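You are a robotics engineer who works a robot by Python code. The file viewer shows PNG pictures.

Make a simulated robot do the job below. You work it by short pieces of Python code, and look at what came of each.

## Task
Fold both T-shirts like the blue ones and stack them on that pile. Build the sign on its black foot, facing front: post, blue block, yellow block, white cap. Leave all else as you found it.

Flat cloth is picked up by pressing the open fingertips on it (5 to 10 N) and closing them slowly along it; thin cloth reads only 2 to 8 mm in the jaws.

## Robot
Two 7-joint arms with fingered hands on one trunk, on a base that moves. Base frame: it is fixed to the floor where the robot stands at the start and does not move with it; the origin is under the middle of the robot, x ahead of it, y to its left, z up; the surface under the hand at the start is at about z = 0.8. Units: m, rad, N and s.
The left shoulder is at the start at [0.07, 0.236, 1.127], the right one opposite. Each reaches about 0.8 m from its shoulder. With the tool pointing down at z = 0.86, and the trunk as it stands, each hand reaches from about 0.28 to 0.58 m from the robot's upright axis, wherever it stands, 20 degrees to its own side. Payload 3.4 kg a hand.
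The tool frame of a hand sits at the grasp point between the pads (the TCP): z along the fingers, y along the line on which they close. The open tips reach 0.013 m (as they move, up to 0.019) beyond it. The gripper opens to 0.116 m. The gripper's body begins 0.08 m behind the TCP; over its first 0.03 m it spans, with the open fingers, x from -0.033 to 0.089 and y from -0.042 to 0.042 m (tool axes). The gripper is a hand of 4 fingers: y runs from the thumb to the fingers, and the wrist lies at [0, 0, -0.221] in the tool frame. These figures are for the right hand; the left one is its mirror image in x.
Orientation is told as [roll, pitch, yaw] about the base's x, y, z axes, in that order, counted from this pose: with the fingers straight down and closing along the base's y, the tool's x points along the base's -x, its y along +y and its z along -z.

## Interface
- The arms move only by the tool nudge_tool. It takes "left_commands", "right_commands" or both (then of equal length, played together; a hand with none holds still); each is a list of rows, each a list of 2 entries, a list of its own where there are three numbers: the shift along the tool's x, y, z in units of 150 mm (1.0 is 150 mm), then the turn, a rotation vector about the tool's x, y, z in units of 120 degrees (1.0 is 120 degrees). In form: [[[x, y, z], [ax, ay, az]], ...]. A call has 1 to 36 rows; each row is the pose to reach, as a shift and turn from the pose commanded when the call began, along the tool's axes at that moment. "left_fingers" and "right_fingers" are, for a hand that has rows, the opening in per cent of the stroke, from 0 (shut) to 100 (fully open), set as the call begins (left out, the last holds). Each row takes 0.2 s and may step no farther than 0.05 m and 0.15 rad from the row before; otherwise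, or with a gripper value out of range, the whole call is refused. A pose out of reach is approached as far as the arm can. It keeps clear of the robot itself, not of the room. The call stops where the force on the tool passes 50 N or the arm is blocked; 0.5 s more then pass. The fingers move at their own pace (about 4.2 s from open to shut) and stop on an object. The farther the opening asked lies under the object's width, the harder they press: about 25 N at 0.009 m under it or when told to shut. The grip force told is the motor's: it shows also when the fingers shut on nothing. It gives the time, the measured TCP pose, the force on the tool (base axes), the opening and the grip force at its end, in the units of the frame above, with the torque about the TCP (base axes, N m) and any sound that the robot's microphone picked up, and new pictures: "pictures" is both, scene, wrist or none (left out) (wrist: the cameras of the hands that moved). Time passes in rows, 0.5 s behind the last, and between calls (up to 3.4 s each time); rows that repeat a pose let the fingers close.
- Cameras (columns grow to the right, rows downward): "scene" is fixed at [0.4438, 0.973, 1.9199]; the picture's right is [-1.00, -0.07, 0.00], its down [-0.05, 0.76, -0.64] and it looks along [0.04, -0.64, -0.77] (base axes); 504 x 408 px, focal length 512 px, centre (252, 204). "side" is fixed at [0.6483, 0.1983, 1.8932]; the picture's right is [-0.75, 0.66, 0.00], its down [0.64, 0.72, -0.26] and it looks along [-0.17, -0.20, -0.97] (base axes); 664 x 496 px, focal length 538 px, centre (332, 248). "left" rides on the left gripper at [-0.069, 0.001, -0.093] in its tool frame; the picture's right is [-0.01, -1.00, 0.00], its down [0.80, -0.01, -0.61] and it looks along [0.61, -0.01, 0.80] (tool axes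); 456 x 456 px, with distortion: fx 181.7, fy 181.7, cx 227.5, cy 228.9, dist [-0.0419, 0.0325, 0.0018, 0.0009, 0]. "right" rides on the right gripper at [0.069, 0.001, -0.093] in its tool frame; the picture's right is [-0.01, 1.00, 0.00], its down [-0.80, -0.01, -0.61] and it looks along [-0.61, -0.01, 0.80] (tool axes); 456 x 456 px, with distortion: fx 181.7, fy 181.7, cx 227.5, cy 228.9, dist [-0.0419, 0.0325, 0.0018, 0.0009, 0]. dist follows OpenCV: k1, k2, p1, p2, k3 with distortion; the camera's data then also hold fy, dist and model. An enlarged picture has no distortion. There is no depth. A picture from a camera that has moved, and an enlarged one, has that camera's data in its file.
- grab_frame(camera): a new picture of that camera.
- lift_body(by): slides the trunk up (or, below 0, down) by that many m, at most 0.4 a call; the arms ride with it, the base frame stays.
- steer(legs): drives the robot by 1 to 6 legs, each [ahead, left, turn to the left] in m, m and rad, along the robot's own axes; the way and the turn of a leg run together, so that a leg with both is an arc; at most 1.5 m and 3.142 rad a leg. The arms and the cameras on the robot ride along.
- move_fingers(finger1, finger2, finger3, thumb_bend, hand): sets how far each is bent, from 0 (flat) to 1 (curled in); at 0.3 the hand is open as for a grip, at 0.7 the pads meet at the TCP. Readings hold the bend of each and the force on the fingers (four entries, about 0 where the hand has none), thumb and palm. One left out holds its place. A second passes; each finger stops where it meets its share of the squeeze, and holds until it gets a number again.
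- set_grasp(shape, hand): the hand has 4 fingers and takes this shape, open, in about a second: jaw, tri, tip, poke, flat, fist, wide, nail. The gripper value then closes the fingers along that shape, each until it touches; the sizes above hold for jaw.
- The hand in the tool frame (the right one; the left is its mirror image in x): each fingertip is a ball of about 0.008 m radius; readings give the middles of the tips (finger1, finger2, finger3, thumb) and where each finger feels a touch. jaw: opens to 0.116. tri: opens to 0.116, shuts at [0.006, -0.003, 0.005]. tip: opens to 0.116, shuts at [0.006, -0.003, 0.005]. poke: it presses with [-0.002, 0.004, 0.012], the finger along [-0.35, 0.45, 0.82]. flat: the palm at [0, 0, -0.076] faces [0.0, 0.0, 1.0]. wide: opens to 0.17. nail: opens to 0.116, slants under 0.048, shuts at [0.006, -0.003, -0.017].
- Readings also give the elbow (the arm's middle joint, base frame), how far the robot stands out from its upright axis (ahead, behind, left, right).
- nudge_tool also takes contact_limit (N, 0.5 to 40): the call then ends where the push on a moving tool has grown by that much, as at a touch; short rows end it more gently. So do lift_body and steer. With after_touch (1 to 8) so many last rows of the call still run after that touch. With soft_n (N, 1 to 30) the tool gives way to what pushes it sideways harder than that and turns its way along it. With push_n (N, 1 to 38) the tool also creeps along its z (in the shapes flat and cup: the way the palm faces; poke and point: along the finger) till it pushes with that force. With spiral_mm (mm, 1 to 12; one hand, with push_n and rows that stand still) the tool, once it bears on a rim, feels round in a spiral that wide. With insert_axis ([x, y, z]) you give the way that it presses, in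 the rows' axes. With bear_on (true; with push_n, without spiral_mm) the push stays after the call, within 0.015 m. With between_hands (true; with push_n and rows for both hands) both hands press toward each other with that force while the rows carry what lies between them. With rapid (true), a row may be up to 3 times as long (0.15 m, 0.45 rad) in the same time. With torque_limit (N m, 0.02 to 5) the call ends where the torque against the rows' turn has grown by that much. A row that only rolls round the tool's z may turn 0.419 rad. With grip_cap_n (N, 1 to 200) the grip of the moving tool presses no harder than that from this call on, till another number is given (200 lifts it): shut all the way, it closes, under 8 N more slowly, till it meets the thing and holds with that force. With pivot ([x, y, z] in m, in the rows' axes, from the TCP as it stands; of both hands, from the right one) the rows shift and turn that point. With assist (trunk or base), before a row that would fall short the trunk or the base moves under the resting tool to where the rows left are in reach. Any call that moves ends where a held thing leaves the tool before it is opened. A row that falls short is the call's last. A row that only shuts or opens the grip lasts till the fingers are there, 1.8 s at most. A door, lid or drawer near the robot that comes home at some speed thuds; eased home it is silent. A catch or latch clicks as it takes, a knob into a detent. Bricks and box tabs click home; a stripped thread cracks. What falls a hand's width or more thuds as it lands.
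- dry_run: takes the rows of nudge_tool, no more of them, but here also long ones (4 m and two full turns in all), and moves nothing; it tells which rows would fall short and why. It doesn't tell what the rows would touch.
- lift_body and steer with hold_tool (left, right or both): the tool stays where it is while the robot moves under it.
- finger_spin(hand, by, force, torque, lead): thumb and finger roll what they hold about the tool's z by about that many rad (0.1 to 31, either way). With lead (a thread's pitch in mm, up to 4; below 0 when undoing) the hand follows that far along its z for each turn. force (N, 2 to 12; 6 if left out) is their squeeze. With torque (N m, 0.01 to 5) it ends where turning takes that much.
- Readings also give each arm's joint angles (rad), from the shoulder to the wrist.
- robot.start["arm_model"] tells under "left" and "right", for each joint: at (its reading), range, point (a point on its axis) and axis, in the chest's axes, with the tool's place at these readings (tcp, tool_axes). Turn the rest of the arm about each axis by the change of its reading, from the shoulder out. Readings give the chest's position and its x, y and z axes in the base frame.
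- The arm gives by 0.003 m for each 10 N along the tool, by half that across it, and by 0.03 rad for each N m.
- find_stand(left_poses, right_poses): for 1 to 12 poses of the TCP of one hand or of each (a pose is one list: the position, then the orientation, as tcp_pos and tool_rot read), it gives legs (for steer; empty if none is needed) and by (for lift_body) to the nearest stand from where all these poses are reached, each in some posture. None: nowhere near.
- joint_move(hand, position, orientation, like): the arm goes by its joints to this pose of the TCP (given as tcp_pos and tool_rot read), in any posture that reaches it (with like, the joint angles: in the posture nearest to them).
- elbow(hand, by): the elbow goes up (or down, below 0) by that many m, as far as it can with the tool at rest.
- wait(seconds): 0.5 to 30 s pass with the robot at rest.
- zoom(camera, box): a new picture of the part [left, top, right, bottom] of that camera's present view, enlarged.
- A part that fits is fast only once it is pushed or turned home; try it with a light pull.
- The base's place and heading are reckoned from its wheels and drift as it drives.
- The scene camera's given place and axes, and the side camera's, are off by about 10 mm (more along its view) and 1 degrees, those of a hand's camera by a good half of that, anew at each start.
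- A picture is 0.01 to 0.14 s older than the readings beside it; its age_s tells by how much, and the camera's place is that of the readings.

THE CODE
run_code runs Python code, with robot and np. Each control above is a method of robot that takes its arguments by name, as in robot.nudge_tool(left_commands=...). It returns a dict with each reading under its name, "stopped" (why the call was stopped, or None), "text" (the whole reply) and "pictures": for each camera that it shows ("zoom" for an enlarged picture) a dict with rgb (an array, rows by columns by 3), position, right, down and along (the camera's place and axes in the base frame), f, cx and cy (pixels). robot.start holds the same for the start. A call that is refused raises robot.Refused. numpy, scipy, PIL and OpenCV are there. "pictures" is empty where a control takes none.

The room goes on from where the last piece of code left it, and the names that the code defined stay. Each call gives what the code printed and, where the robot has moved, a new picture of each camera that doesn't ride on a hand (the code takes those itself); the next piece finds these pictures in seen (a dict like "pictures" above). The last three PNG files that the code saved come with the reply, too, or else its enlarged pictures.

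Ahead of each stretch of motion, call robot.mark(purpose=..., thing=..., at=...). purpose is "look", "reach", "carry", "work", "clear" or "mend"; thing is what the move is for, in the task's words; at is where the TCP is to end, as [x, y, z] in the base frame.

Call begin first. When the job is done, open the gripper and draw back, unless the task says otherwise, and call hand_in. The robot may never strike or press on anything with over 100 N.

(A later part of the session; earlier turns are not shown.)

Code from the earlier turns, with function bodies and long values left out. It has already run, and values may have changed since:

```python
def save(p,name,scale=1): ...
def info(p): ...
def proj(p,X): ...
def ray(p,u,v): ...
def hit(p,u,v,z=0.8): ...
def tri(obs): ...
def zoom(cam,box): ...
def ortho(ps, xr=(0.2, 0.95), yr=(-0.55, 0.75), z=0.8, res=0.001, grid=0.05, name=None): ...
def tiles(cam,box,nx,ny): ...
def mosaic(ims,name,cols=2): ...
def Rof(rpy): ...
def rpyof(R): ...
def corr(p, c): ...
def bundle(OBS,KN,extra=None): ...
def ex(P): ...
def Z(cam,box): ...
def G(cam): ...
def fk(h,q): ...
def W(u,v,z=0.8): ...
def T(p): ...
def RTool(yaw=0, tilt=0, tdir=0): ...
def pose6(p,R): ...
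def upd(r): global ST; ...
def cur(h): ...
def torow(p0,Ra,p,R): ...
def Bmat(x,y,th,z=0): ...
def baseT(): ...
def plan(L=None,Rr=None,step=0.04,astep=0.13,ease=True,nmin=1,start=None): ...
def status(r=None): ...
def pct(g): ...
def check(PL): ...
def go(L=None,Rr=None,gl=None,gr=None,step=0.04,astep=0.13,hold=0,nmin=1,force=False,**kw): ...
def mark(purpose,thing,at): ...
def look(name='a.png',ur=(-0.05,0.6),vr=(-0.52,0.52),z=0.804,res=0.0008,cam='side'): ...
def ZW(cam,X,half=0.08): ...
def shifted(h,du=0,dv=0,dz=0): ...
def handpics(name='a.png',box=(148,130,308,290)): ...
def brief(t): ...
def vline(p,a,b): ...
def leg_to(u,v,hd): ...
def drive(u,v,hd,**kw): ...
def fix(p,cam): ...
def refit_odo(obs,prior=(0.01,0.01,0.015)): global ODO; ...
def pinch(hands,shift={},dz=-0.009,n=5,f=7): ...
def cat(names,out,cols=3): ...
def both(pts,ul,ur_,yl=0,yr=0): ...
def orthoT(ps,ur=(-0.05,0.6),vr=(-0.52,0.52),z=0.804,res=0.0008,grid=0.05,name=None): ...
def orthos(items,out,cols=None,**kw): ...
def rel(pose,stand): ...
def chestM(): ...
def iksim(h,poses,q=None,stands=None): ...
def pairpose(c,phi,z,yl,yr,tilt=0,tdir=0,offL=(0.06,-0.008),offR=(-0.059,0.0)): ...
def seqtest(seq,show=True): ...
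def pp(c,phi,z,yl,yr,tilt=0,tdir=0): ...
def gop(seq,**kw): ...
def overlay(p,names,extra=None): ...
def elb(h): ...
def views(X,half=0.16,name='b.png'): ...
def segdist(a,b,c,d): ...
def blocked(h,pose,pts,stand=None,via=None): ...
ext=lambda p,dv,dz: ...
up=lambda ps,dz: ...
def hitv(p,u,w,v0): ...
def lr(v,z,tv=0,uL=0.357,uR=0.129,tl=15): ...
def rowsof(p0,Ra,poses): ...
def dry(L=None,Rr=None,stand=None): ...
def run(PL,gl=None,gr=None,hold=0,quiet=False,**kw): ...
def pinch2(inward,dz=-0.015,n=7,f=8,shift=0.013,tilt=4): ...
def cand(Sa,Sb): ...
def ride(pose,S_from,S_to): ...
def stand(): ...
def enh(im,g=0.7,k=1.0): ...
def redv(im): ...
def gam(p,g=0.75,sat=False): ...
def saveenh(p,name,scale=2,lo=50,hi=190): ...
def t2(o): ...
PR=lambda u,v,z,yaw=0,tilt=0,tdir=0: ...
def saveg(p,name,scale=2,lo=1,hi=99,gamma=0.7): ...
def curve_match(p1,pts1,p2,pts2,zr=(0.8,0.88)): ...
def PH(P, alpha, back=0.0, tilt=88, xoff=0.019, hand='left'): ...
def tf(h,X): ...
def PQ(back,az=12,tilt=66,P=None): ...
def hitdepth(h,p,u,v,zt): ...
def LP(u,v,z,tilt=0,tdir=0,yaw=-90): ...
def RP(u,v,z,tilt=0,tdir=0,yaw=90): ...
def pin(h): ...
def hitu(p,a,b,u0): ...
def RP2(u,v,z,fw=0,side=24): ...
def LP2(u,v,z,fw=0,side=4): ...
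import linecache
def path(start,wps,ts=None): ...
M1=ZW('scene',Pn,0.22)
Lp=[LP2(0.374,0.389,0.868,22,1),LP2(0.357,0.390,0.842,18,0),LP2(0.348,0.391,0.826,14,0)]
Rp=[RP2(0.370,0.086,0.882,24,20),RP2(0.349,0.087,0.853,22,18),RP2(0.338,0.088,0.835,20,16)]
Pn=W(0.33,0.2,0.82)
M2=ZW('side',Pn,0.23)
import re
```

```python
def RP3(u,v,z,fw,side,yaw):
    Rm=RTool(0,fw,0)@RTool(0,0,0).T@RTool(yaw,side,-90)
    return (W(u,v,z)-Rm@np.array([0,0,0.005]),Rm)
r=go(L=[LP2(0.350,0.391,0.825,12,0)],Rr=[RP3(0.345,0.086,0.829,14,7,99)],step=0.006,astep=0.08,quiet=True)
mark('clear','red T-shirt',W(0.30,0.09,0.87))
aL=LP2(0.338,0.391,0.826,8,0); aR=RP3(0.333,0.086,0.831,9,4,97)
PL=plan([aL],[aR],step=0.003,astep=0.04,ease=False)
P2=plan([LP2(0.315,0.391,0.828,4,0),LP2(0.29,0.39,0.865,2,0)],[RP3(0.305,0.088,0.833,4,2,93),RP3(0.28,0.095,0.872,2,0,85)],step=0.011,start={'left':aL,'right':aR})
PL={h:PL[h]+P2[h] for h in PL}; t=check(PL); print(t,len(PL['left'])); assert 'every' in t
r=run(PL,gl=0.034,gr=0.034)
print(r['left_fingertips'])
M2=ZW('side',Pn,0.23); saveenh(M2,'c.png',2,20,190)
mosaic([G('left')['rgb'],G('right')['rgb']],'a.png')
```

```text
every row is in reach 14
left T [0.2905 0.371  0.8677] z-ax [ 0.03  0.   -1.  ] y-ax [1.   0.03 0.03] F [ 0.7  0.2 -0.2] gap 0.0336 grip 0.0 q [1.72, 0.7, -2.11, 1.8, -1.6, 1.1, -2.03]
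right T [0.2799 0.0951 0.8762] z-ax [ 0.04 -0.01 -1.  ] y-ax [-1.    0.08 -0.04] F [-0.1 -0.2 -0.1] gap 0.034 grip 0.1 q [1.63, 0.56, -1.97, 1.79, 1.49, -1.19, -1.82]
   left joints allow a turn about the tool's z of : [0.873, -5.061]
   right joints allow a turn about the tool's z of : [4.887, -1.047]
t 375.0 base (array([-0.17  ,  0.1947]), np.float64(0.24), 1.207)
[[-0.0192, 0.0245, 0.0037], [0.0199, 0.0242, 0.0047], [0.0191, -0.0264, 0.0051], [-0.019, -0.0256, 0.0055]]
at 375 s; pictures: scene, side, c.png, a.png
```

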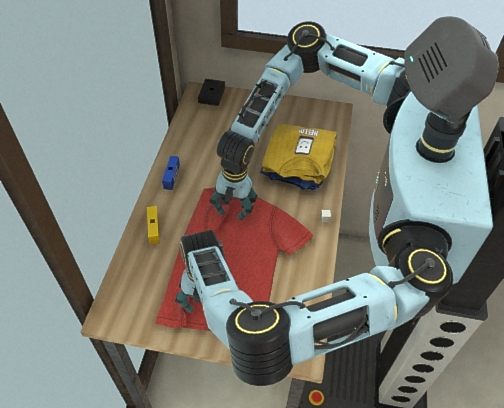

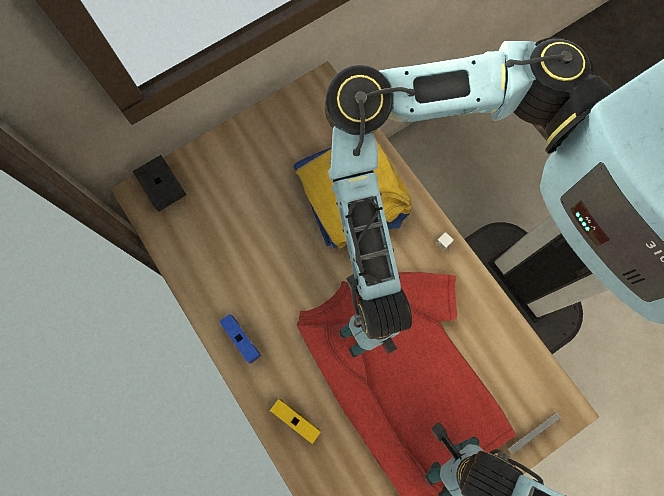

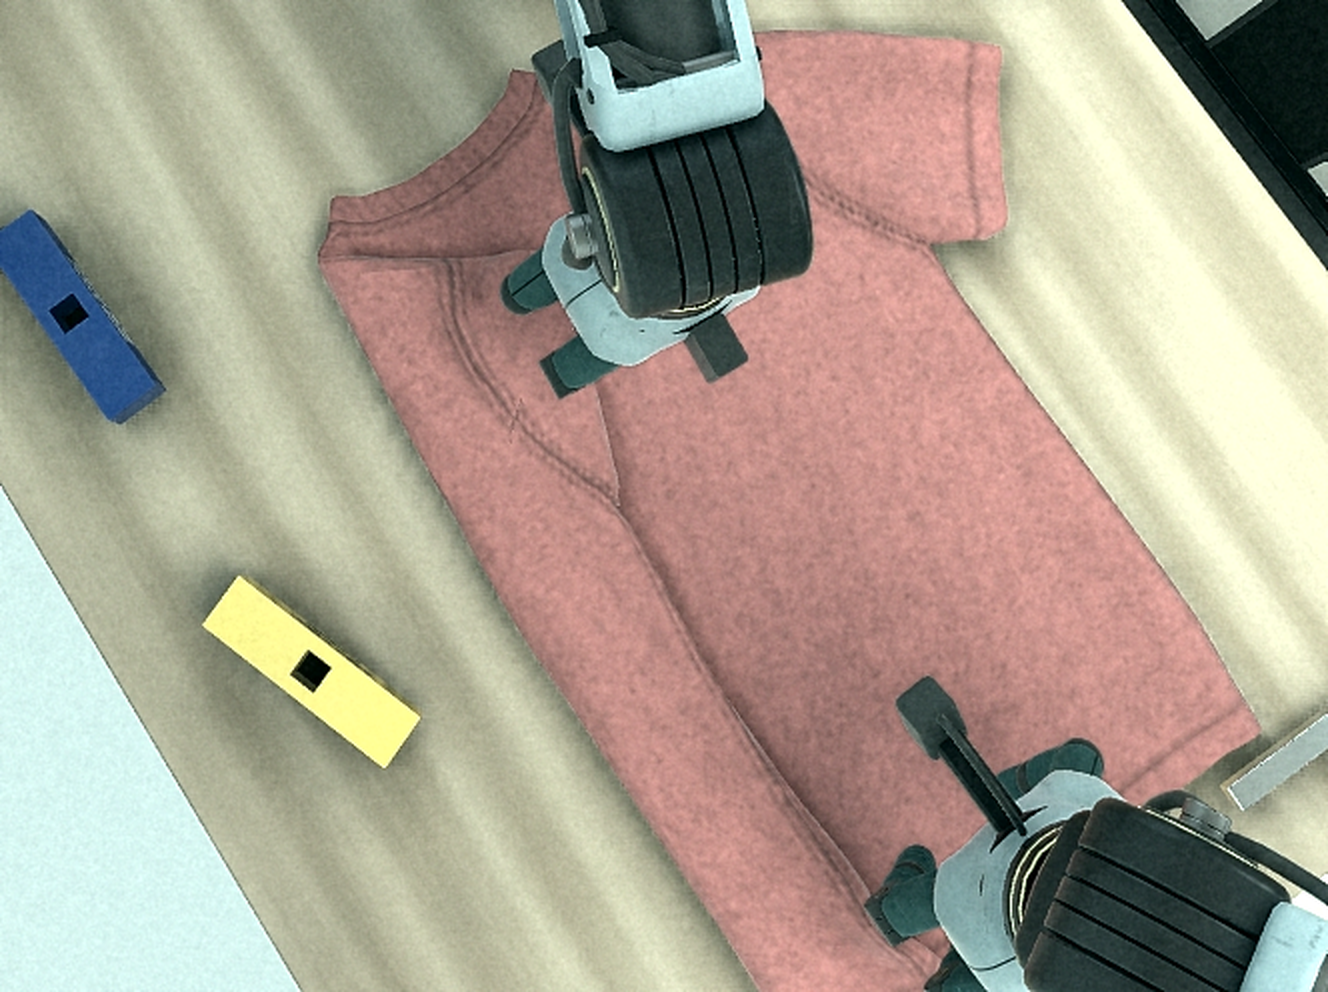

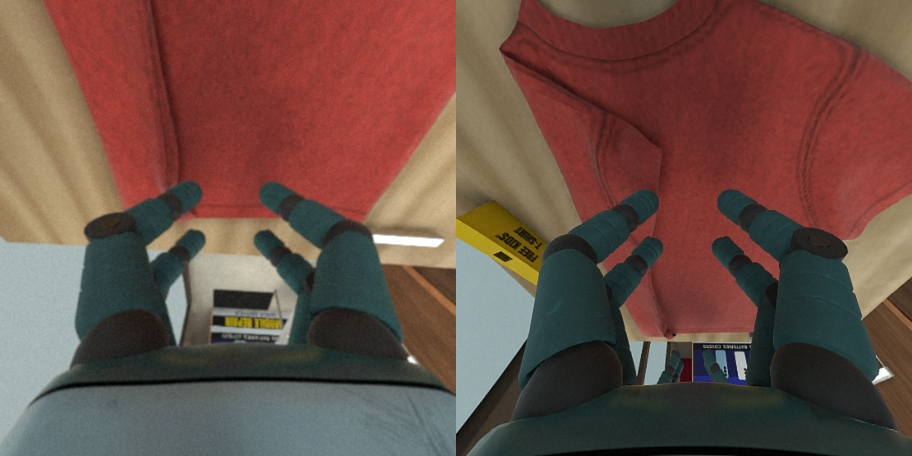

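```python
mosaic([Z('left',[130,170,250,260])['rgb'],Z('right',[185,300,260,370])['rgb']],'a.png')
M1=ZW('scene',W(0.33,0.38,0.81),0.09); saveenh(M1,'b.png',1.5,20,190)
nf=[(PR(0.166,0.371,0.815,-90),PR(0.101,0.124,0.815,54)),(PR(0.215,0.371,0.865,-90),PR(0.215,0.122,0.925,90)),(PR(0.262,0.371,0.826,-90),PR(0.327,0.118,0.835,126))]
hf=[(PR(0.376,0.393,0.815,0,5,-90),PR(0.251,0.393,0.815,0,5,-90))]
for S in [stand(),(-0.19,0.21,0,1.206),(-0.175,0.227,9,1.17)]:
    print('==',S); seqtest([(x,S) for x in nf])
for S in [stand(),(-0.175,0.227,9,1.17),(-0.16,0.22,7,1.206)]:
    print('== half',S); seqtest([((PR(0.30,0.39,0.86,-45),PR(0.26,0.25,0.88,60)),S)]+[(x,S) for x in hf])
```

```text
== (-0.17, 0.1947, 0.24, 1.207)
every row is in reach
1 L [ 1.65  0.81 -2.27  2.16 -1.92  1.02 -1.71] [0.1  0.61 1.21] R [ 1.44  0.52 -2.09  2.22  1.1  -1.19 -0.68] [ 0.14 -0.15  1.16]
2 L [ 1.76  0.81 -2.18  2.07 -1.69  1.09 -1.89] [0.1  0.61 1.23] R [ 1.72  0.57 -1.91  2.01  1.57 -1.28 -1.72] [ 0.14 -0.17  1.23]
3 L [ 1.65  0.69 -2.17  1.81 -1.65  1.02 -2.02] [0.12 0.59 1.21] R [ 1.5   0.36 -1.96  1.4   1.57 -1.16 -2.72] [ 0.16 -0.11  1.18]
== (-0.19, 0.21, 0, 1.206)
every row is in reach
1 L [ 1.64  0.74 -2.23  2.08 -1.86  1.01 -1.73] [0.1  0.61 1.2 ] R [ 1.47  0.58 -2.09  2.2   1.13 -1.17 -0.78] [ 0.12 -0.16  1.17]
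2 L [ 1.74  0.74 -2.15  1.98 -1.64  1.1  -1.91] [0.1  0.61 1.23] R [ 1.72  0.6  -1.92  1.96  1.59 -1.28 -1.8 ] [ 0.12 -0.16  1.23]
3 L [ 1.62  0.62 -2.14  1.72 -1.61  1.03 -2.05] [0.11 0.58 1.2 ] R [ 1.49  0.36 -1.94  1.31  1.6  -1.17 -2.81] [ 0.14 -0.1   1.18]
== (-0.175, 0.227, 9, 1.17)
every row is in reach
1 L [ 1.67  0.52 -2.12  2.04 -1.72  1.09 -1.77] [0.08 0.62 1.18] R [ 1.55  0.87 -2.15  2.47  1.08 -1.23 -0.67] [ 0.15 -0.16  1.15]
2 L [ 1.75  0.51 -2.02  1.9  -1.54  1.18 -1.94] [0.08 0.62 1.2 ] R [ 1.86  0.94 -1.96  2.23  1.62 -1.35 -1.73] [ 0.14 -0.17  1.21]
3 L [ 1.64  0.4  -2.03  1.64 -1.53  1.13 -2.08] [0.1  0.59 1.18] R [ 1.64  0.73 -2.01  1.69  1.58 -1.18 -2.67] [ 0.17 -0.12  1.17]
== half (-0.17, 0.1947, 0.24, 1.207)
right hand would fall short: row 2 (row 2: joint 2 at its end (1 is at the shoulder); short by 0.049 m and 0.332 rad
1 L [ 1.69  0.71 -2.11  1.71 -1.54  1.1  -1.4 ] [0.12 0.59 1.22] R [ 1.54  0.07 -1.87  1.44  1.58 -1.27 -1.24] [ 0.17 -0.03  1.19]
2 L [ 1.5   0.54 -2.04  1.21 -1.36  1.02 -0.96] [0.14 0.55 1.18] R [ 1.1  -0.87 -2.54 -0.06  2.14 -1.37 -0.66] [0.08 0.15 1.15]
== half (-0.175, 0.227, 9, 1.17)
every row is in reach
1 L [ 1.69  0.4  -2.    1.51 -1.43  1.2  -1.45] [0.1  0.59 1.19] R [ 1.66  0.42 -1.88  1.75  1.61 -1.29 -1.15] [ 0.2  -0.04  1.19]
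2 L [ 1.5   0.19 -1.97  0.94 -1.3   1.15 -1.03] [0.12 0.54 1.14] R [ 1.45 -0.22 -1.91  1.01  1.63 -1.33 -0.17] [0.17 0.13 1.13]
== half (-0.16, 0.22, 7, 1.206)
every row is in reach
1 L [ 1.64  0.48 -2.05  1.6  -1.51  1.12 -1.39] [0.12 0.59 1.21] R [ 1.59  0.33 -1.91  1.71  1.54 -1.24 -1.12] [ 0.21 -0.04  1.2 ]
2 L [ 1.46  0.3  -1.99  1.06 -1.36  1.07 -0.97] [0.14 0.55 1.17] R [ 1.34 -0.33 -1.92  0.87  1.56 -1.31 -0.2 ] [0.16 0.13 1.14]
at 375 s; pictures: scene, side, a.png, b.png
```

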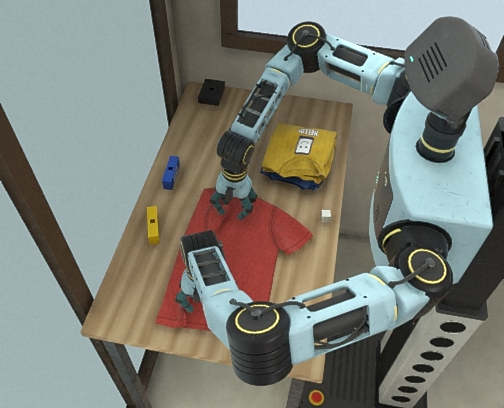

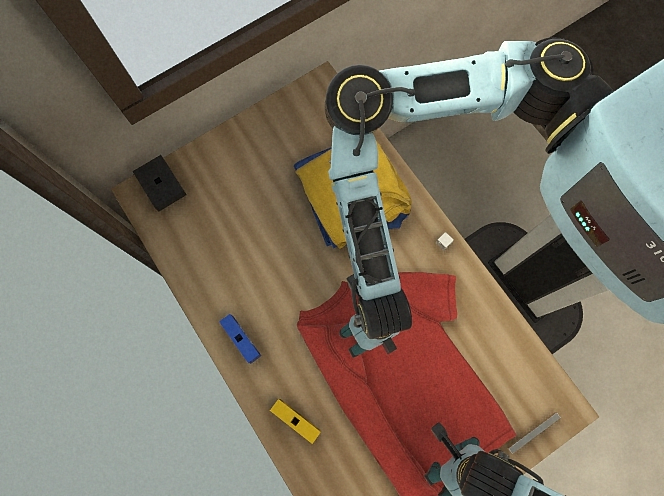

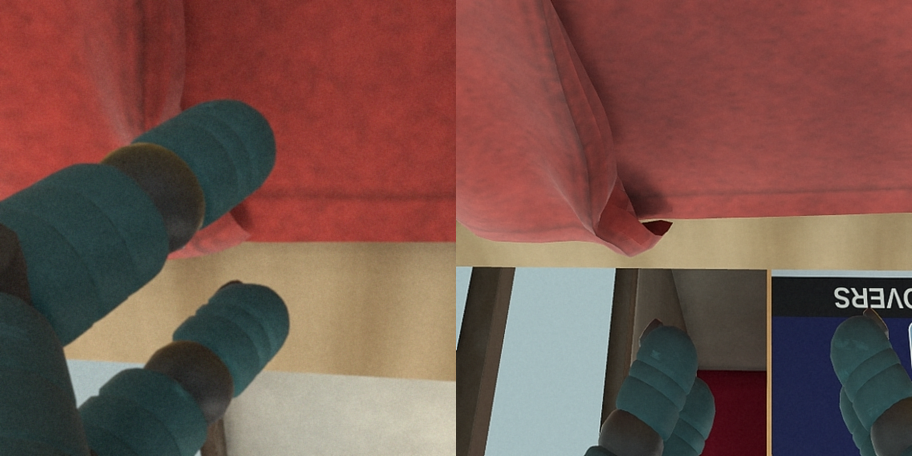

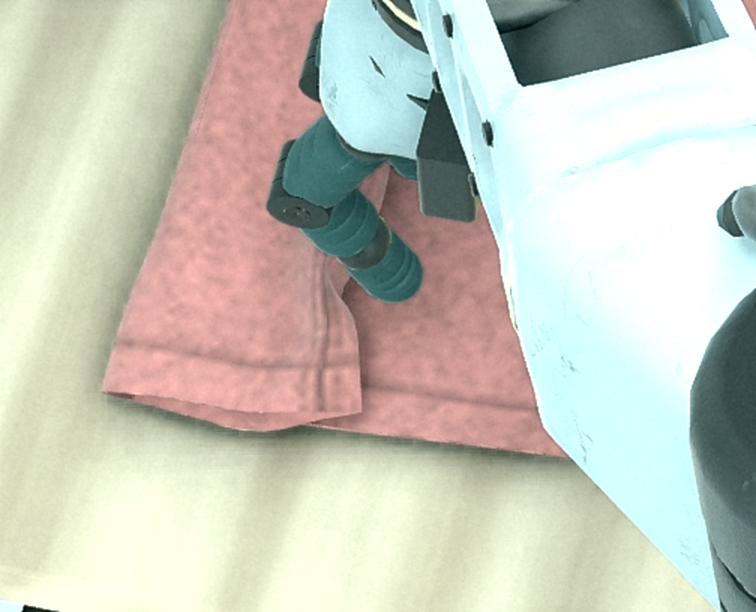

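```python
mark('reach','red T-shirt',W(0.101,0.124,0.815))
r=go([PR(0.19,0.372,0.868,-90),PR(0.166,0.372,0.832,-90)],[PR(0.14,0.115,0.875,62),PR(0.101,0.124,0.832,54)],gl=0.03,gr=0.03,step=0.03)
mosaic([G('left')['rgb'],G('right')['rgb'],Z('left',[148,130,308,290])['rgb'],Z('right',[148,130,308,290])['rgb']],'a.png')
```

```text
left T [0.1661 0.3724 0.8325] z-ax [ 0.  0. -1.] y-ax [1. 0. 0.] F [-0.7 -0.5  0.7] gap 0.0302 grip 0.1 q [1.64, 0.86, -2.2, 2.21, -1.9, 1.09, -1.73]
right T [0.1009 0.124  0.8336] z-ax [-0.01 -0.   -1.  ] y-ax [-0.81  0.59  0.  ] F [-0.2 -0.3  0.4] gap 0.0296 grip 0.1 q [1.5, 0.53, -2.08, 2.26, 1.16, -1.2, -0.68]
   left joints allow a turn about the tool's z of : [1.222, -4.887]
   right joints allow a turn about the tool's z of : [4.363, -2.443]
t 377.4 base (array([-0.17  ,  0.1947]), np.float64(0.24), 1.2075)
at 377 s; pictures: scene, side, a.png
```

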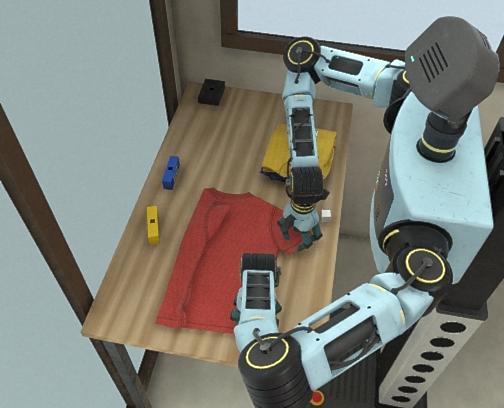

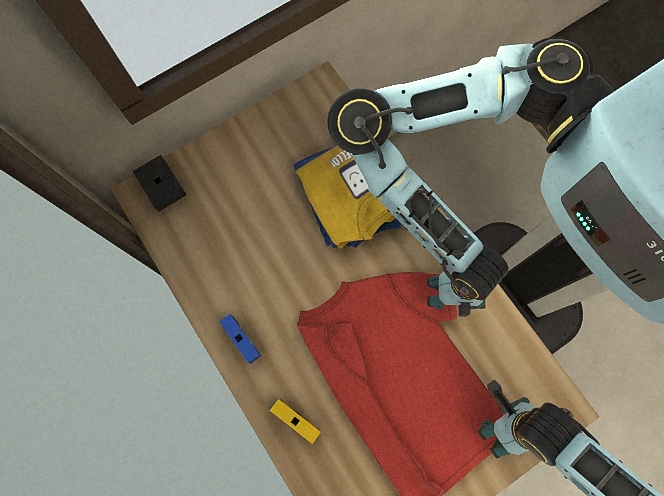

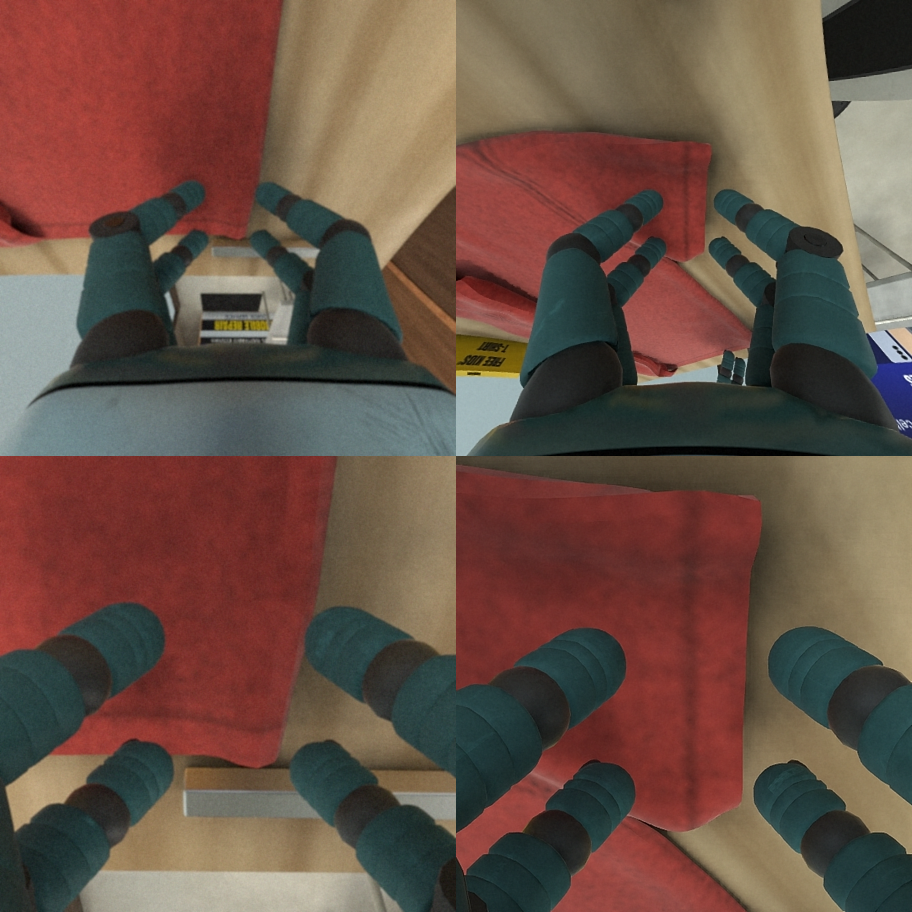

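```python
mark('work','red T-shirt',W(0.33,0.118,0.835))
r=pinch2({'left':(1.,0.),'right':(0.81,-0.586)},dz=-0.017,n=6,f=7,shift=0.012,tilt=4)
mosaic([G('left')['rgb'],G('right')['rgb'],Z('left',[148,130,308,290])['rgb'],Z('right',[148,130,308,290])['rgb']],'a.png')
```

```text
pressed [(array([0.1656, 0.3726, 0.8149]), 3.0), (array([0.1007, 0.1246, 0.8143]), 11.2)]
left T [0.1776 0.3726 0.8149] z-ax [ 0.07  0.   -1.  ] y-ax [1.   0.   0.07] F [-1.8 -0.   8. ] gap 0.0 grip 24.8 q [1.59, 0.84, -2.21, 2.17, -2.03, 1.05, -1.68]
right T [0.1091 0.1187 0.8154] z-ax [ 0.05 -0.04 -1.  ] y-ax [-0.81  0.59 -0.06] F [-2.7  1.1  7.3] gap 0.0 grip 24.7 q [1.47, 0.5, -2.12, 2.22, 1.06, -1.22, -0.64]
   left joints allow a turn about the tool's z of : [1.396, -4.887]
   right joints allow a turn about the tool's z of : [5.061, -2.618]
t 380.7 base (array([-0.17  ,  0.1947]), np.float64(0.24), 1.2075)
at 381 s; pictures: scene, side, a.png
```

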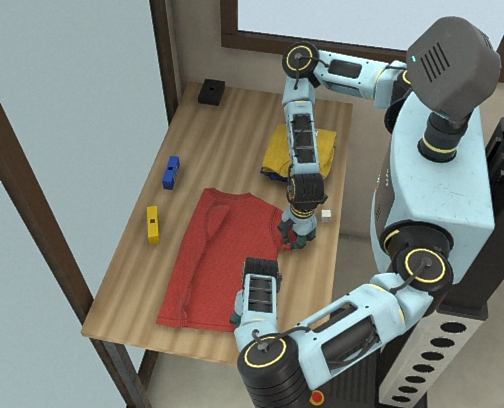

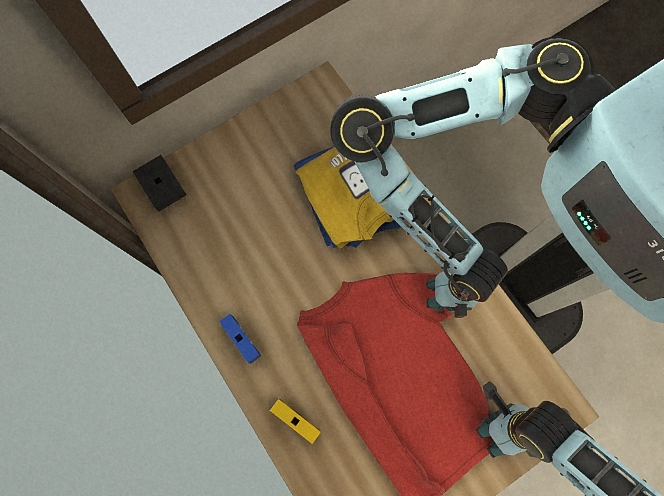

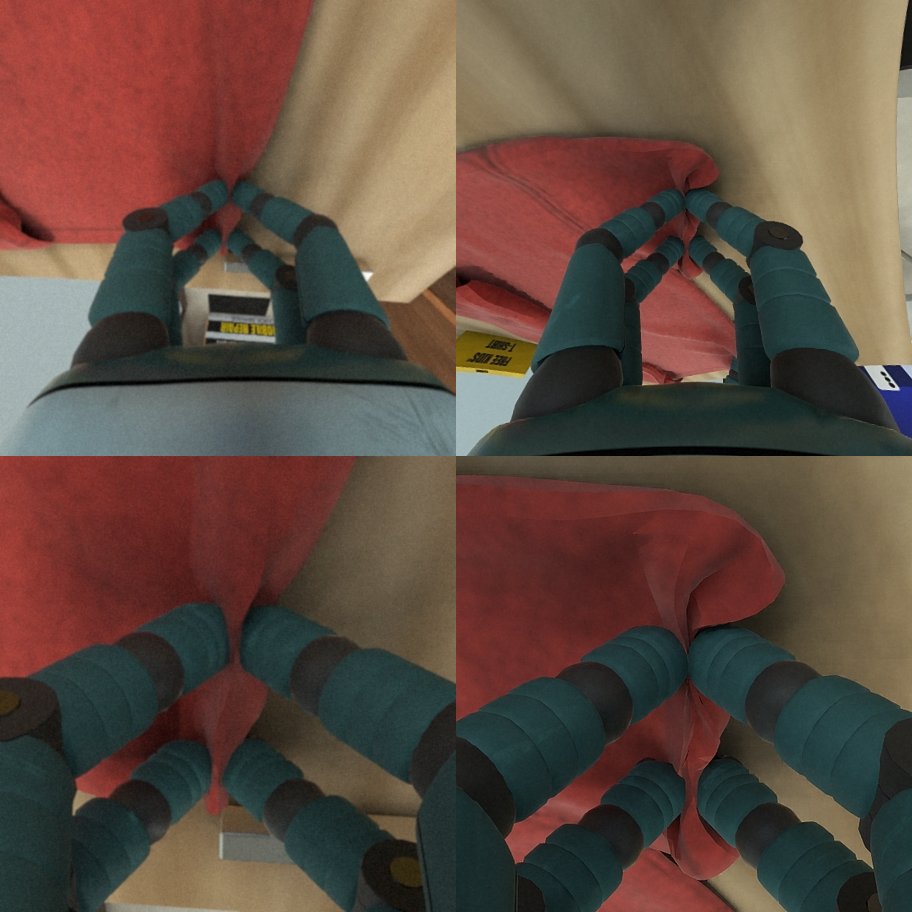

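```python
Lp=[PR(0.187,0.373,0.838,-90,4,0),PR(0.215,0.374,0.856,-90,1,0),PR(0.248,0.374,0.848,-90,6,180),PR(0.264,0.374,0.829,-90,12,180)]
Rp=[PR(0.135,0.117,0.862,64,3,-30),PR(0.205,0.116,0.905,88,0,0),PR(0.29,0.116,0.885,112,6,200),PR(0.328,0.118,0.842,122,12,212)]
r=go(L=Lp,Rr=Rp,step=0.022,astep=0.12)
Pn=W(0.3,0.2,0.82)
M2=ZW('side',Pn,0.23); saveenh(M2,'c.png',2,20,190)
M1=ZW('scene',Pn,0.2); saveenh(M1,'b.png',1.6,20,190)
mosaic([G('left')['rgb'],G('right')['rgb']],'a.png')
```

```text
left T [0.2643 0.3739 0.8262] z-ax [-0.2   0.   -0.98] y-ax [ 0.98 -0.   -0.2 ] F [-1.8 -0.3  0.4] gap 0.0 grip 24.8 q [1.54, 0.64, -2.04, 1.61, -1.44, 1.21, -2.24]
right T [0.3292 0.1163 0.8406] z-ax [-0.17 -0.11 -0.98] y-ax [-0.83 -0.51  0.21] F [-0.6 -0.2  0.7] gap 0.0 grip 25.0 q [1.47, 0.22, -1.92, 1.13, 1.71, -1.39, -2.79]
   left joints allow a turn about the tool's z of : [0.698, -5.411]
   right joints allow a turn about the tool's z of : [5.934, -0.175]
t 384.5 base (array([-0.17  ,  0.1947]), np.float64(0.24), 1.2055)
at 386 s; pictures: scene, side, c.png, b.png, a.png
```

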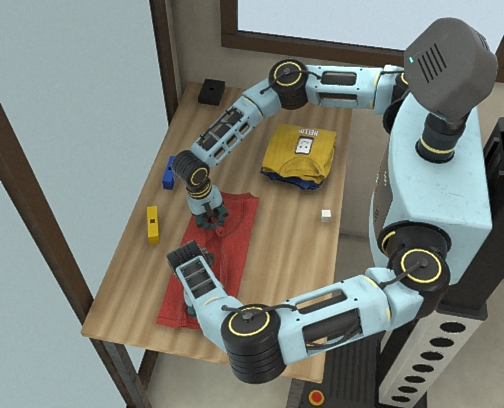

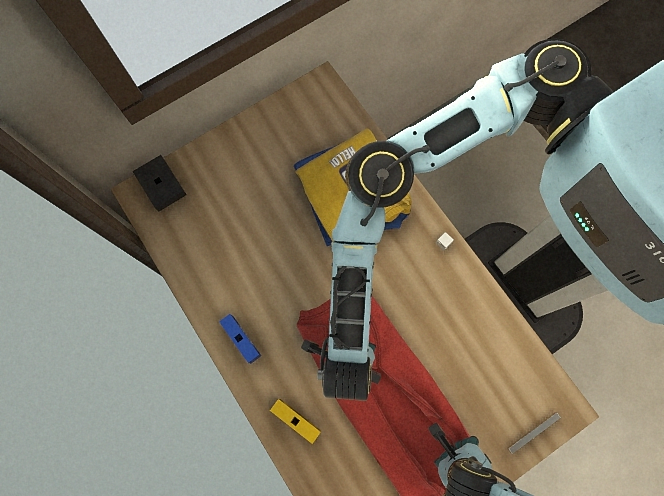

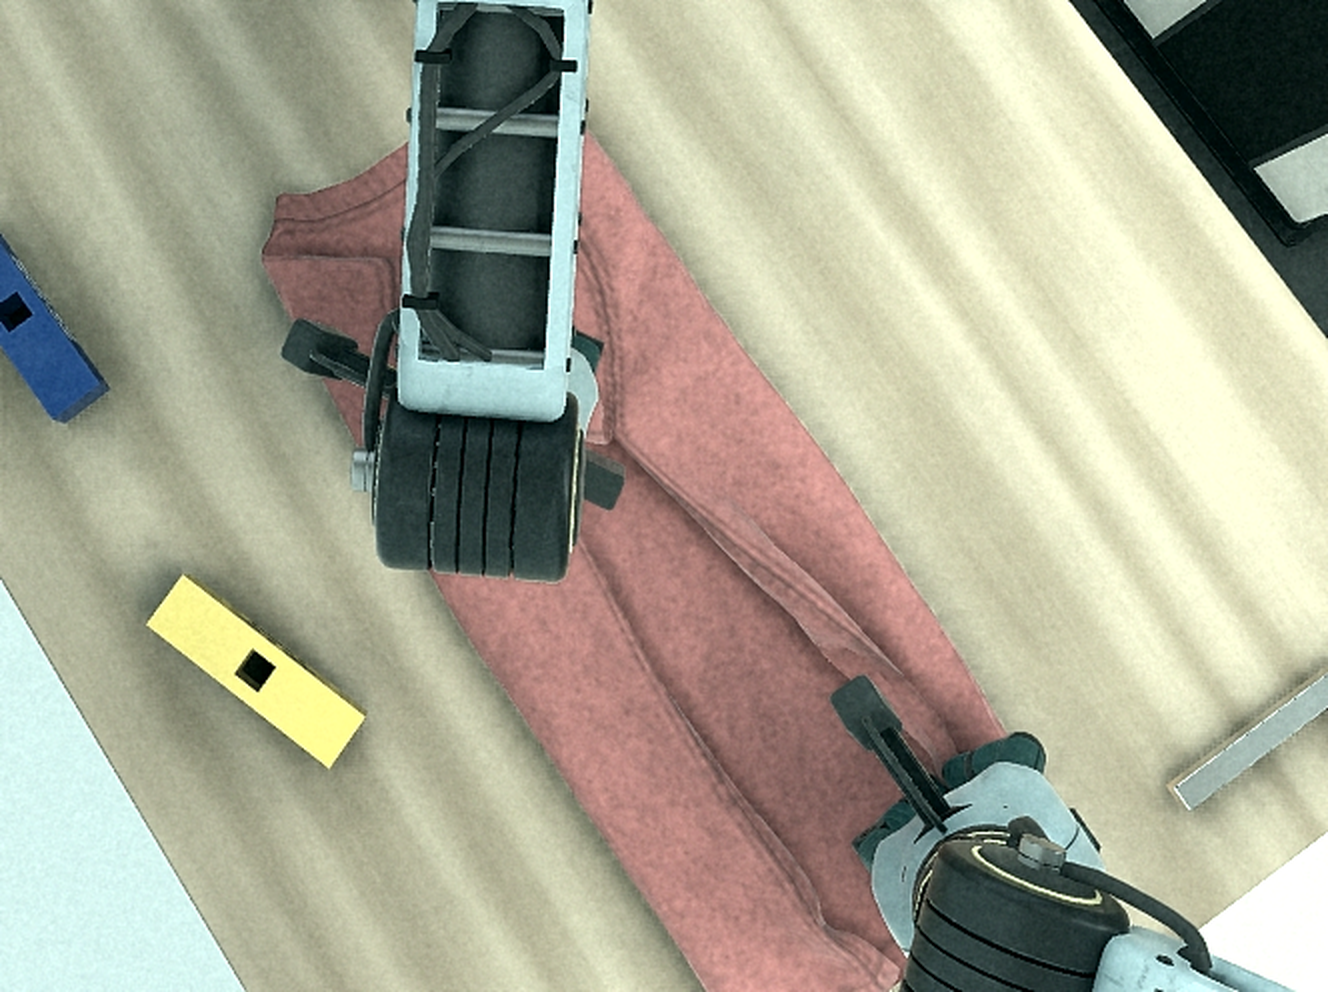

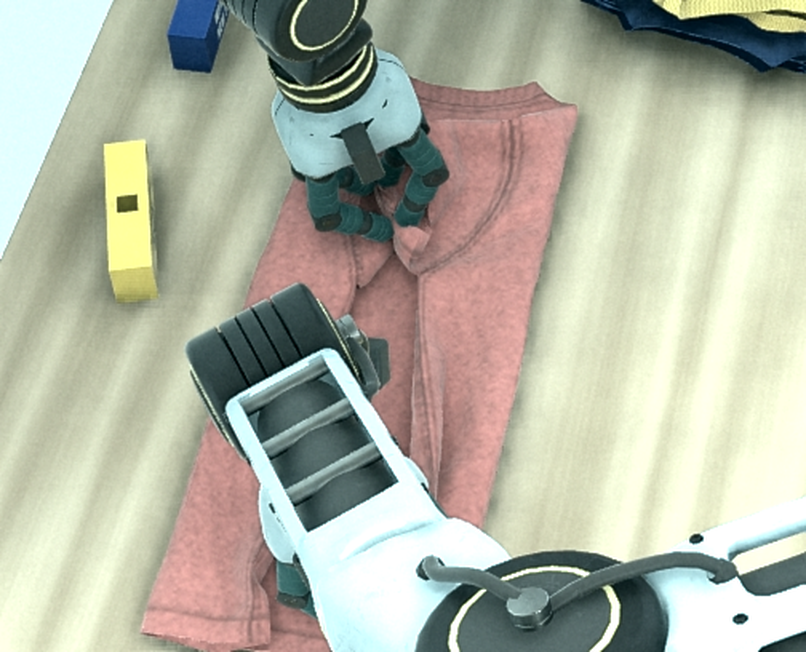

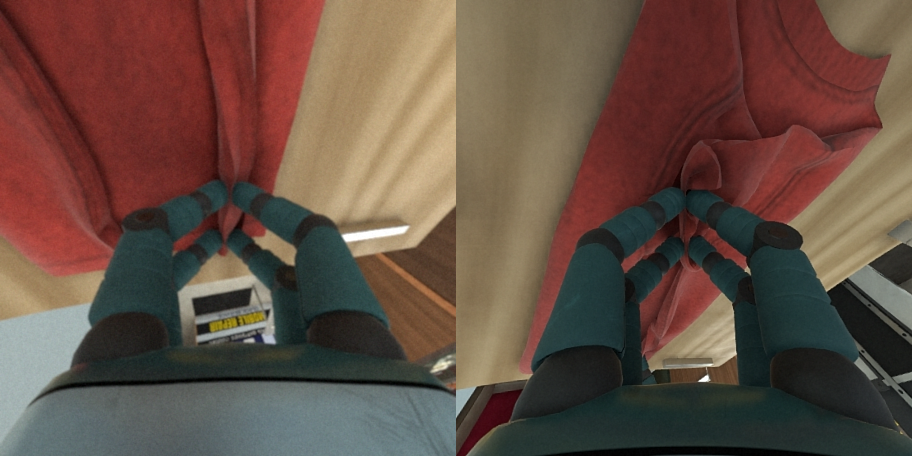

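```python
for px in [(590,135),(650,220),(760,370),(850,490),(930,620),(1000,730),(262,262),(440,590),(600,850),(690,985)]:
    print(px,np.round(T(hit(M2,px[0]/2,px[1]/2,0.809)),3))
print('scene')
for px in [(577,104),(535,83),(540,260),(485,525),(143,632)]:
    print(px,np.round(T(hit(M1,px[0]/1.6,px[1]/1.6,0.809)),3))
Rr_=G('right')
print([np.round(T(hit(Rr_,u,v,0.809)),3) for u,v in [(66,372),(100,240),(185,5),(433,55),(425,126)]])
```

```text
(590, 135) [0.228 0.041 0.809]
(650, 220) [0.228 0.089 0.809]
(760, 370) [0.226 0.173 0.809]
(850, 490) [0.224 0.239 0.809]
(930, 620) [0.228 0.304 0.809]
(1000, 730) [0.23  0.359 0.809]
(262, 262) [0.389 0.004 0.809]
(440, 590) [0.402 0.172 0.809]
(600, 850) [0.405 0.301 0.809]
(690, 985) [0.404 0.367 0.809]
scene
(577, 104) [ 0.229 -0.002  0.809]
(535, 83) [ 0.26  -0.015  0.809]
(540, 260) [0.229 0.127 0.809]
(485, 525) [0.225 0.317 0.809]
(143, 632) [0.397 0.419 0.809]
[array([0.394, 0.41 , 0.809]), array([0.401, 0.179, 0.809]), array([0.393, 0.04 , 0.809]), array([ 0.268, -0.02 ,  0.809]), array([ 0.226, -0.005,  0.809])]
at 386 s; pictures: none, as the robot has not moved
```

```python
mark('clear','red T-shirt',W(0.33,0.16,0.89))
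aL=PR(0.275,0.374,0.828,-90,8,180); aR=PR(0.335,0.122,0.841,121,8,212)
PL=plan([aL],[aR],step=0.003,astep=0.04,ease=False)
P2=plan([PR(0.297,0.374,0.829,-90,3,180),PR(0.315,0.38,0.87,-80)],[PR(0.358,0.135,0.842,120,3,212),PR(0.35,0.16,0.89,110)],step=0.011,start={'left':aL,'right':aR})
PL={h:PL[h]+P2[h] for h in PL}; t=check(PL); print(t,len(PL['left'])); assert 'every' in t
r=run(PL,gl=0.032,gr=0.034)
M2=ZW('side',Pn,0.23); saveenh(M2,'c.png',2,20,190)
M1=ZW('scene',Pn,0.2); saveenh(M1,'b.png',1.6,20,190)
mosaic([G('left')['rgb'],G('right')['rgb']],'a.png')
```

```text
every row is in reach 13
left T [0.3154 0.3801 0.8692] z-ax [-0.01 -0.   -1.  ] y-ax [ 0.99  0.17 -0.01] F [-0.8 -0.4  0.4] gap 0.0334 grip 0.1 q [1.65, 0.68, -2.03, 1.65, -1.53, 1.16, -2.03]
right T [0.35   0.1603 0.89  ] z-ax [ 0.  0. -1.] y-ax [-0.94 -0.34  0.  ] F [-0.1 -0.3 -0.2] gap 0.0357 grip 0.0 q [1.57, 0.24, -1.87, 1.28, 1.65, -1.28, -2.46]
   left joints allow a turn about the tool's z of : [0.873, -5.061]
   right joints allow a turn about the tool's z of : [5.585, -0.524]
t 389.3 base (array([-0.17  ,  0.1947]), np.float64(0.24), 1.2074)
at 389 s; pictures: scene, side, c.png, b.png, a.png
```

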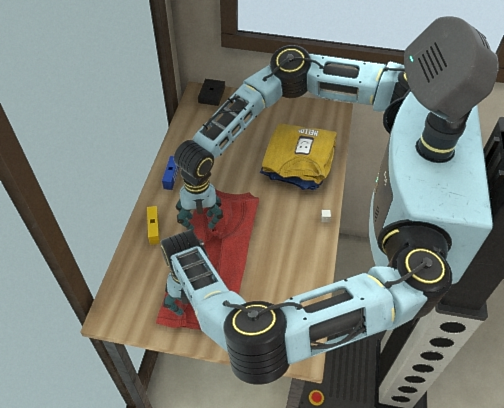

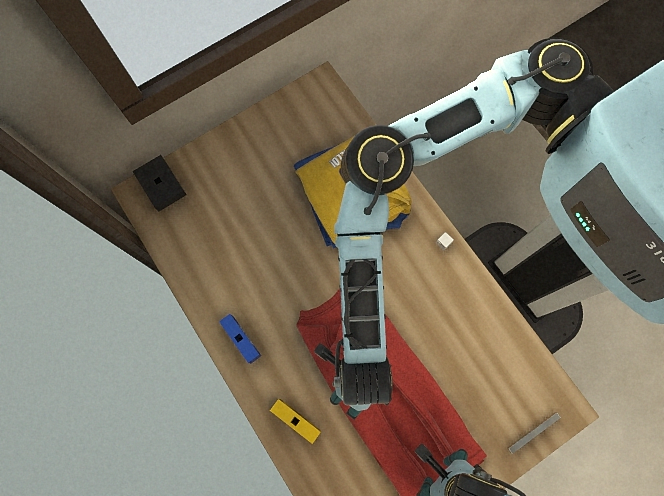

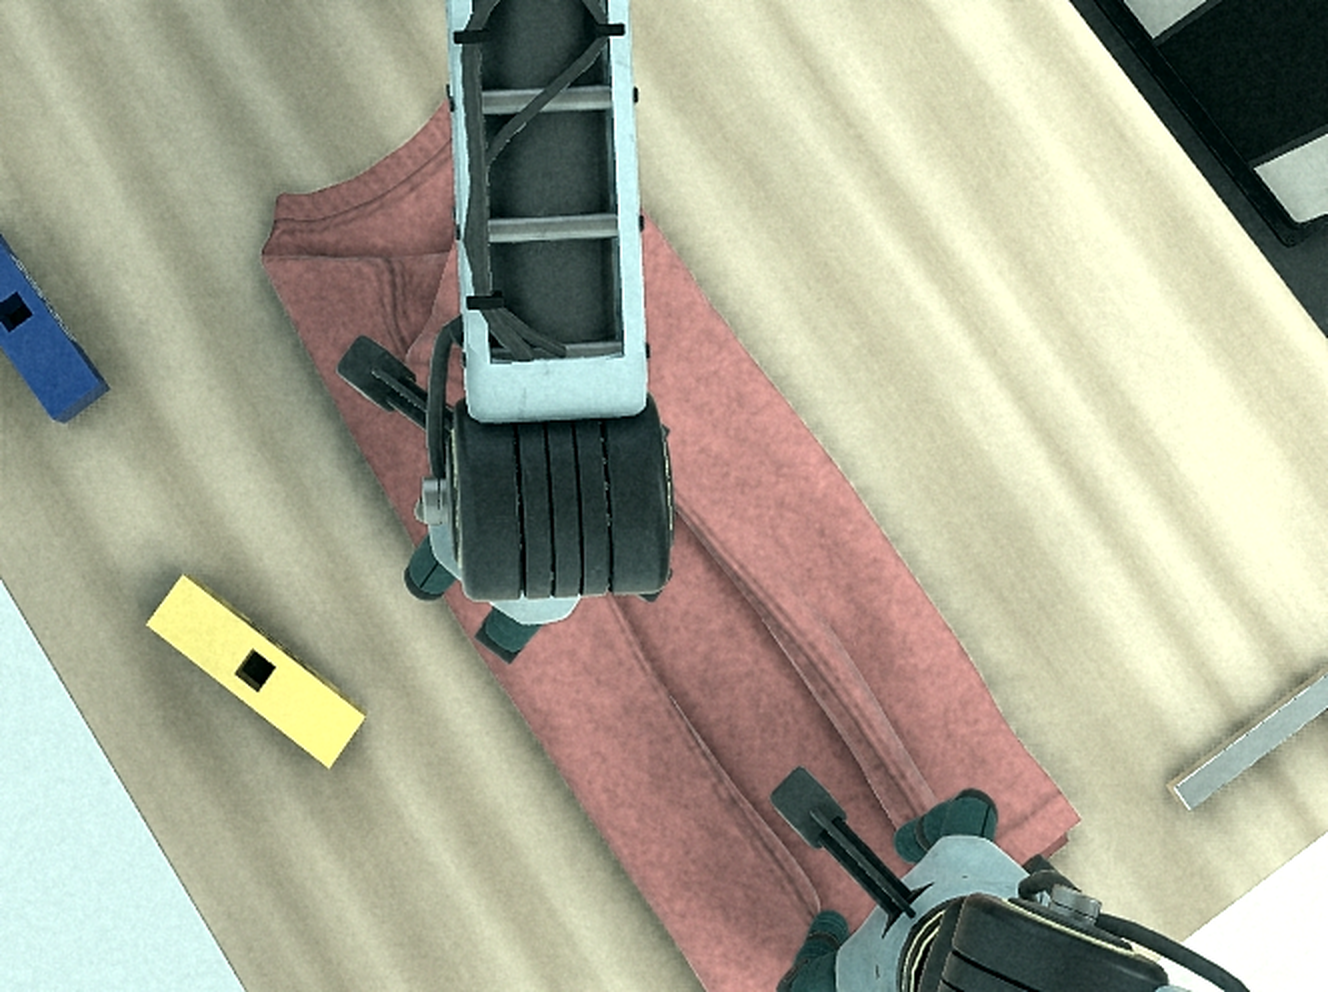

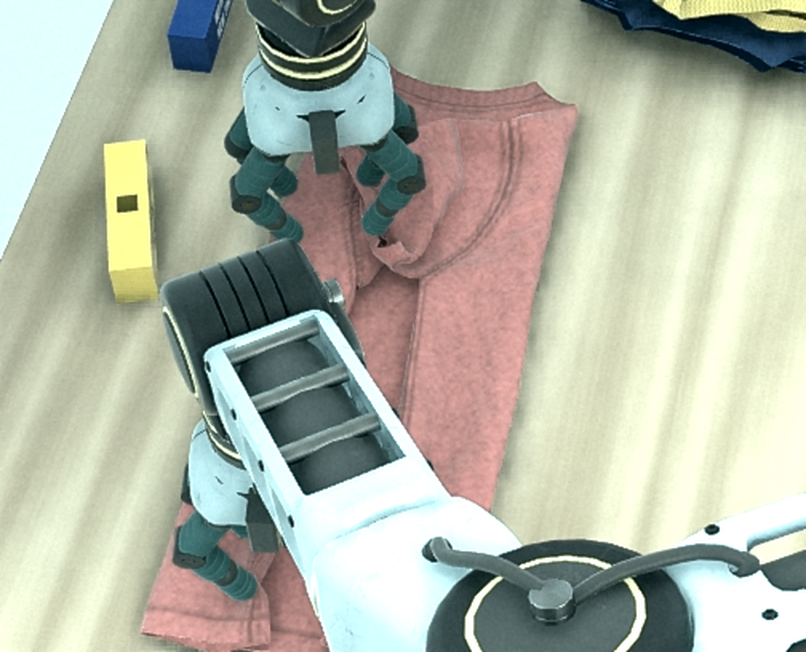

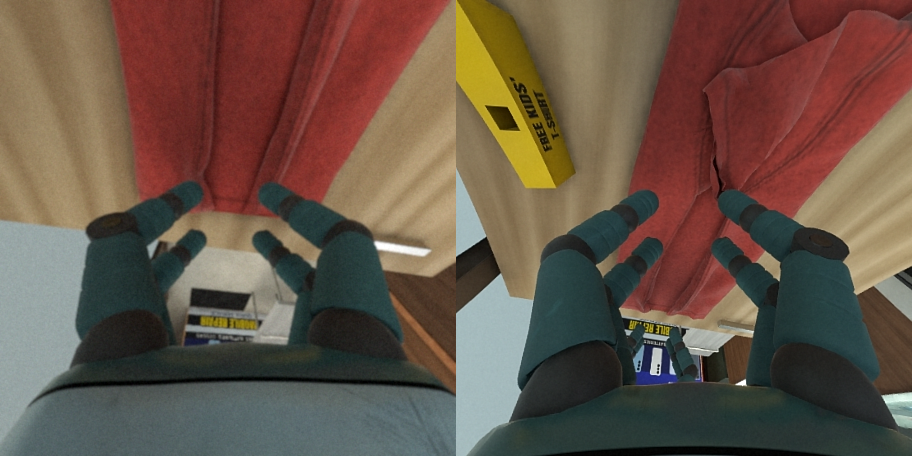

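```python
print([np.round(T(hit(M2,px[0]/2,px[1]/2,0.809)),3) for px in [(1080,818),(1068,840),(1045,860)]])
mark('reach','red T-shirt',W(0.251,0.396,0.816))
r=drive(-0.172,0.227,9)
r=go([PR(0.33,0.45,0.885,-35),PR(0.375,0.397,0.870,0,3,-90)],[PR(0.265,0.30,0.895,62),PR(0.251,0.397,0.870,0,3,-90)],gl=0.037,gr=0.037,step=0.035,astep=0.145)
print(stand())
mosaic([G('left')['rgb'],G('right')['rgb'],Z('left',[148,130,308,290])['rgb'],Z('right',[148,130,308,290])['rgb']],'a.png')
M2=ZW('side',W(0.31,0.15,0.81),0.2); saveenh(M2,'c.png',1.6,20,190)
```

```text
[array([0.224, 0.407, 0.809]), array([0.233, 0.411, 0.809]), array([0.247, 0.412, 0.809])]
leg [0.001 0.032 0.153]
left T [0.2807 0.4833 0.8697] z-ax [-0.01 -0.   -1.  ] y-ax [ 0.95  0.32 -0.01] F [-1.1  0.7 -0.3] gap 0.0334 grip 0.0 q [1.65, 0.68, -2.03, 1.65, -1.53, 1.16, -2.03]
right T [0.348  0.2712 0.8899] z-ax [-0.  0. -1.] y-ax [-0.88 -0.48  0.  ] F [-0.  -0.4  0.1] gap 0.0357 grip 0.0 q [1.57, 0.24, -1.87, 1.28, 1.66, -1.28, -2.46]
t 391.1 base (array([-0.1744,  0.2306]), np.float64(9.23), 1.2075)
left T [0.3748 0.3975 0.8702] z-ax [-0.   -0.05 -1.  ] y-ax [ 0.    1.   -0.05] F [-0.7  0.5  0. ] gap 0.037 grip 0.1 q [1.54, 0.24, -1.93, 1.05, -1.37, 1.21, -0.96]
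right T [0.2506 0.3976 0.8701] z-ax [ 0.   -0.05 -1.  ] y-ax [ 0.    1.   -0.05] F [-0.3 -0.9  0.4] gap 0.0376 grip 0.1 q [1.52, -0.18, -1.89, 1.12, 1.65, -1.32, -0.12]
   left joints allow a turn about the tool's z of : [1.92, -4.014]
   right joints allow a turn about the tool's z of : [3.142, -2.793]
t 394.9 base (array([-0.1744,  0.2306]), np.float64(9.23), 1.2049)
(-0.1744, 0.2306, 9.23, 1.2049)
at 395 s; pictures: scene, side, a.png, c.png
```

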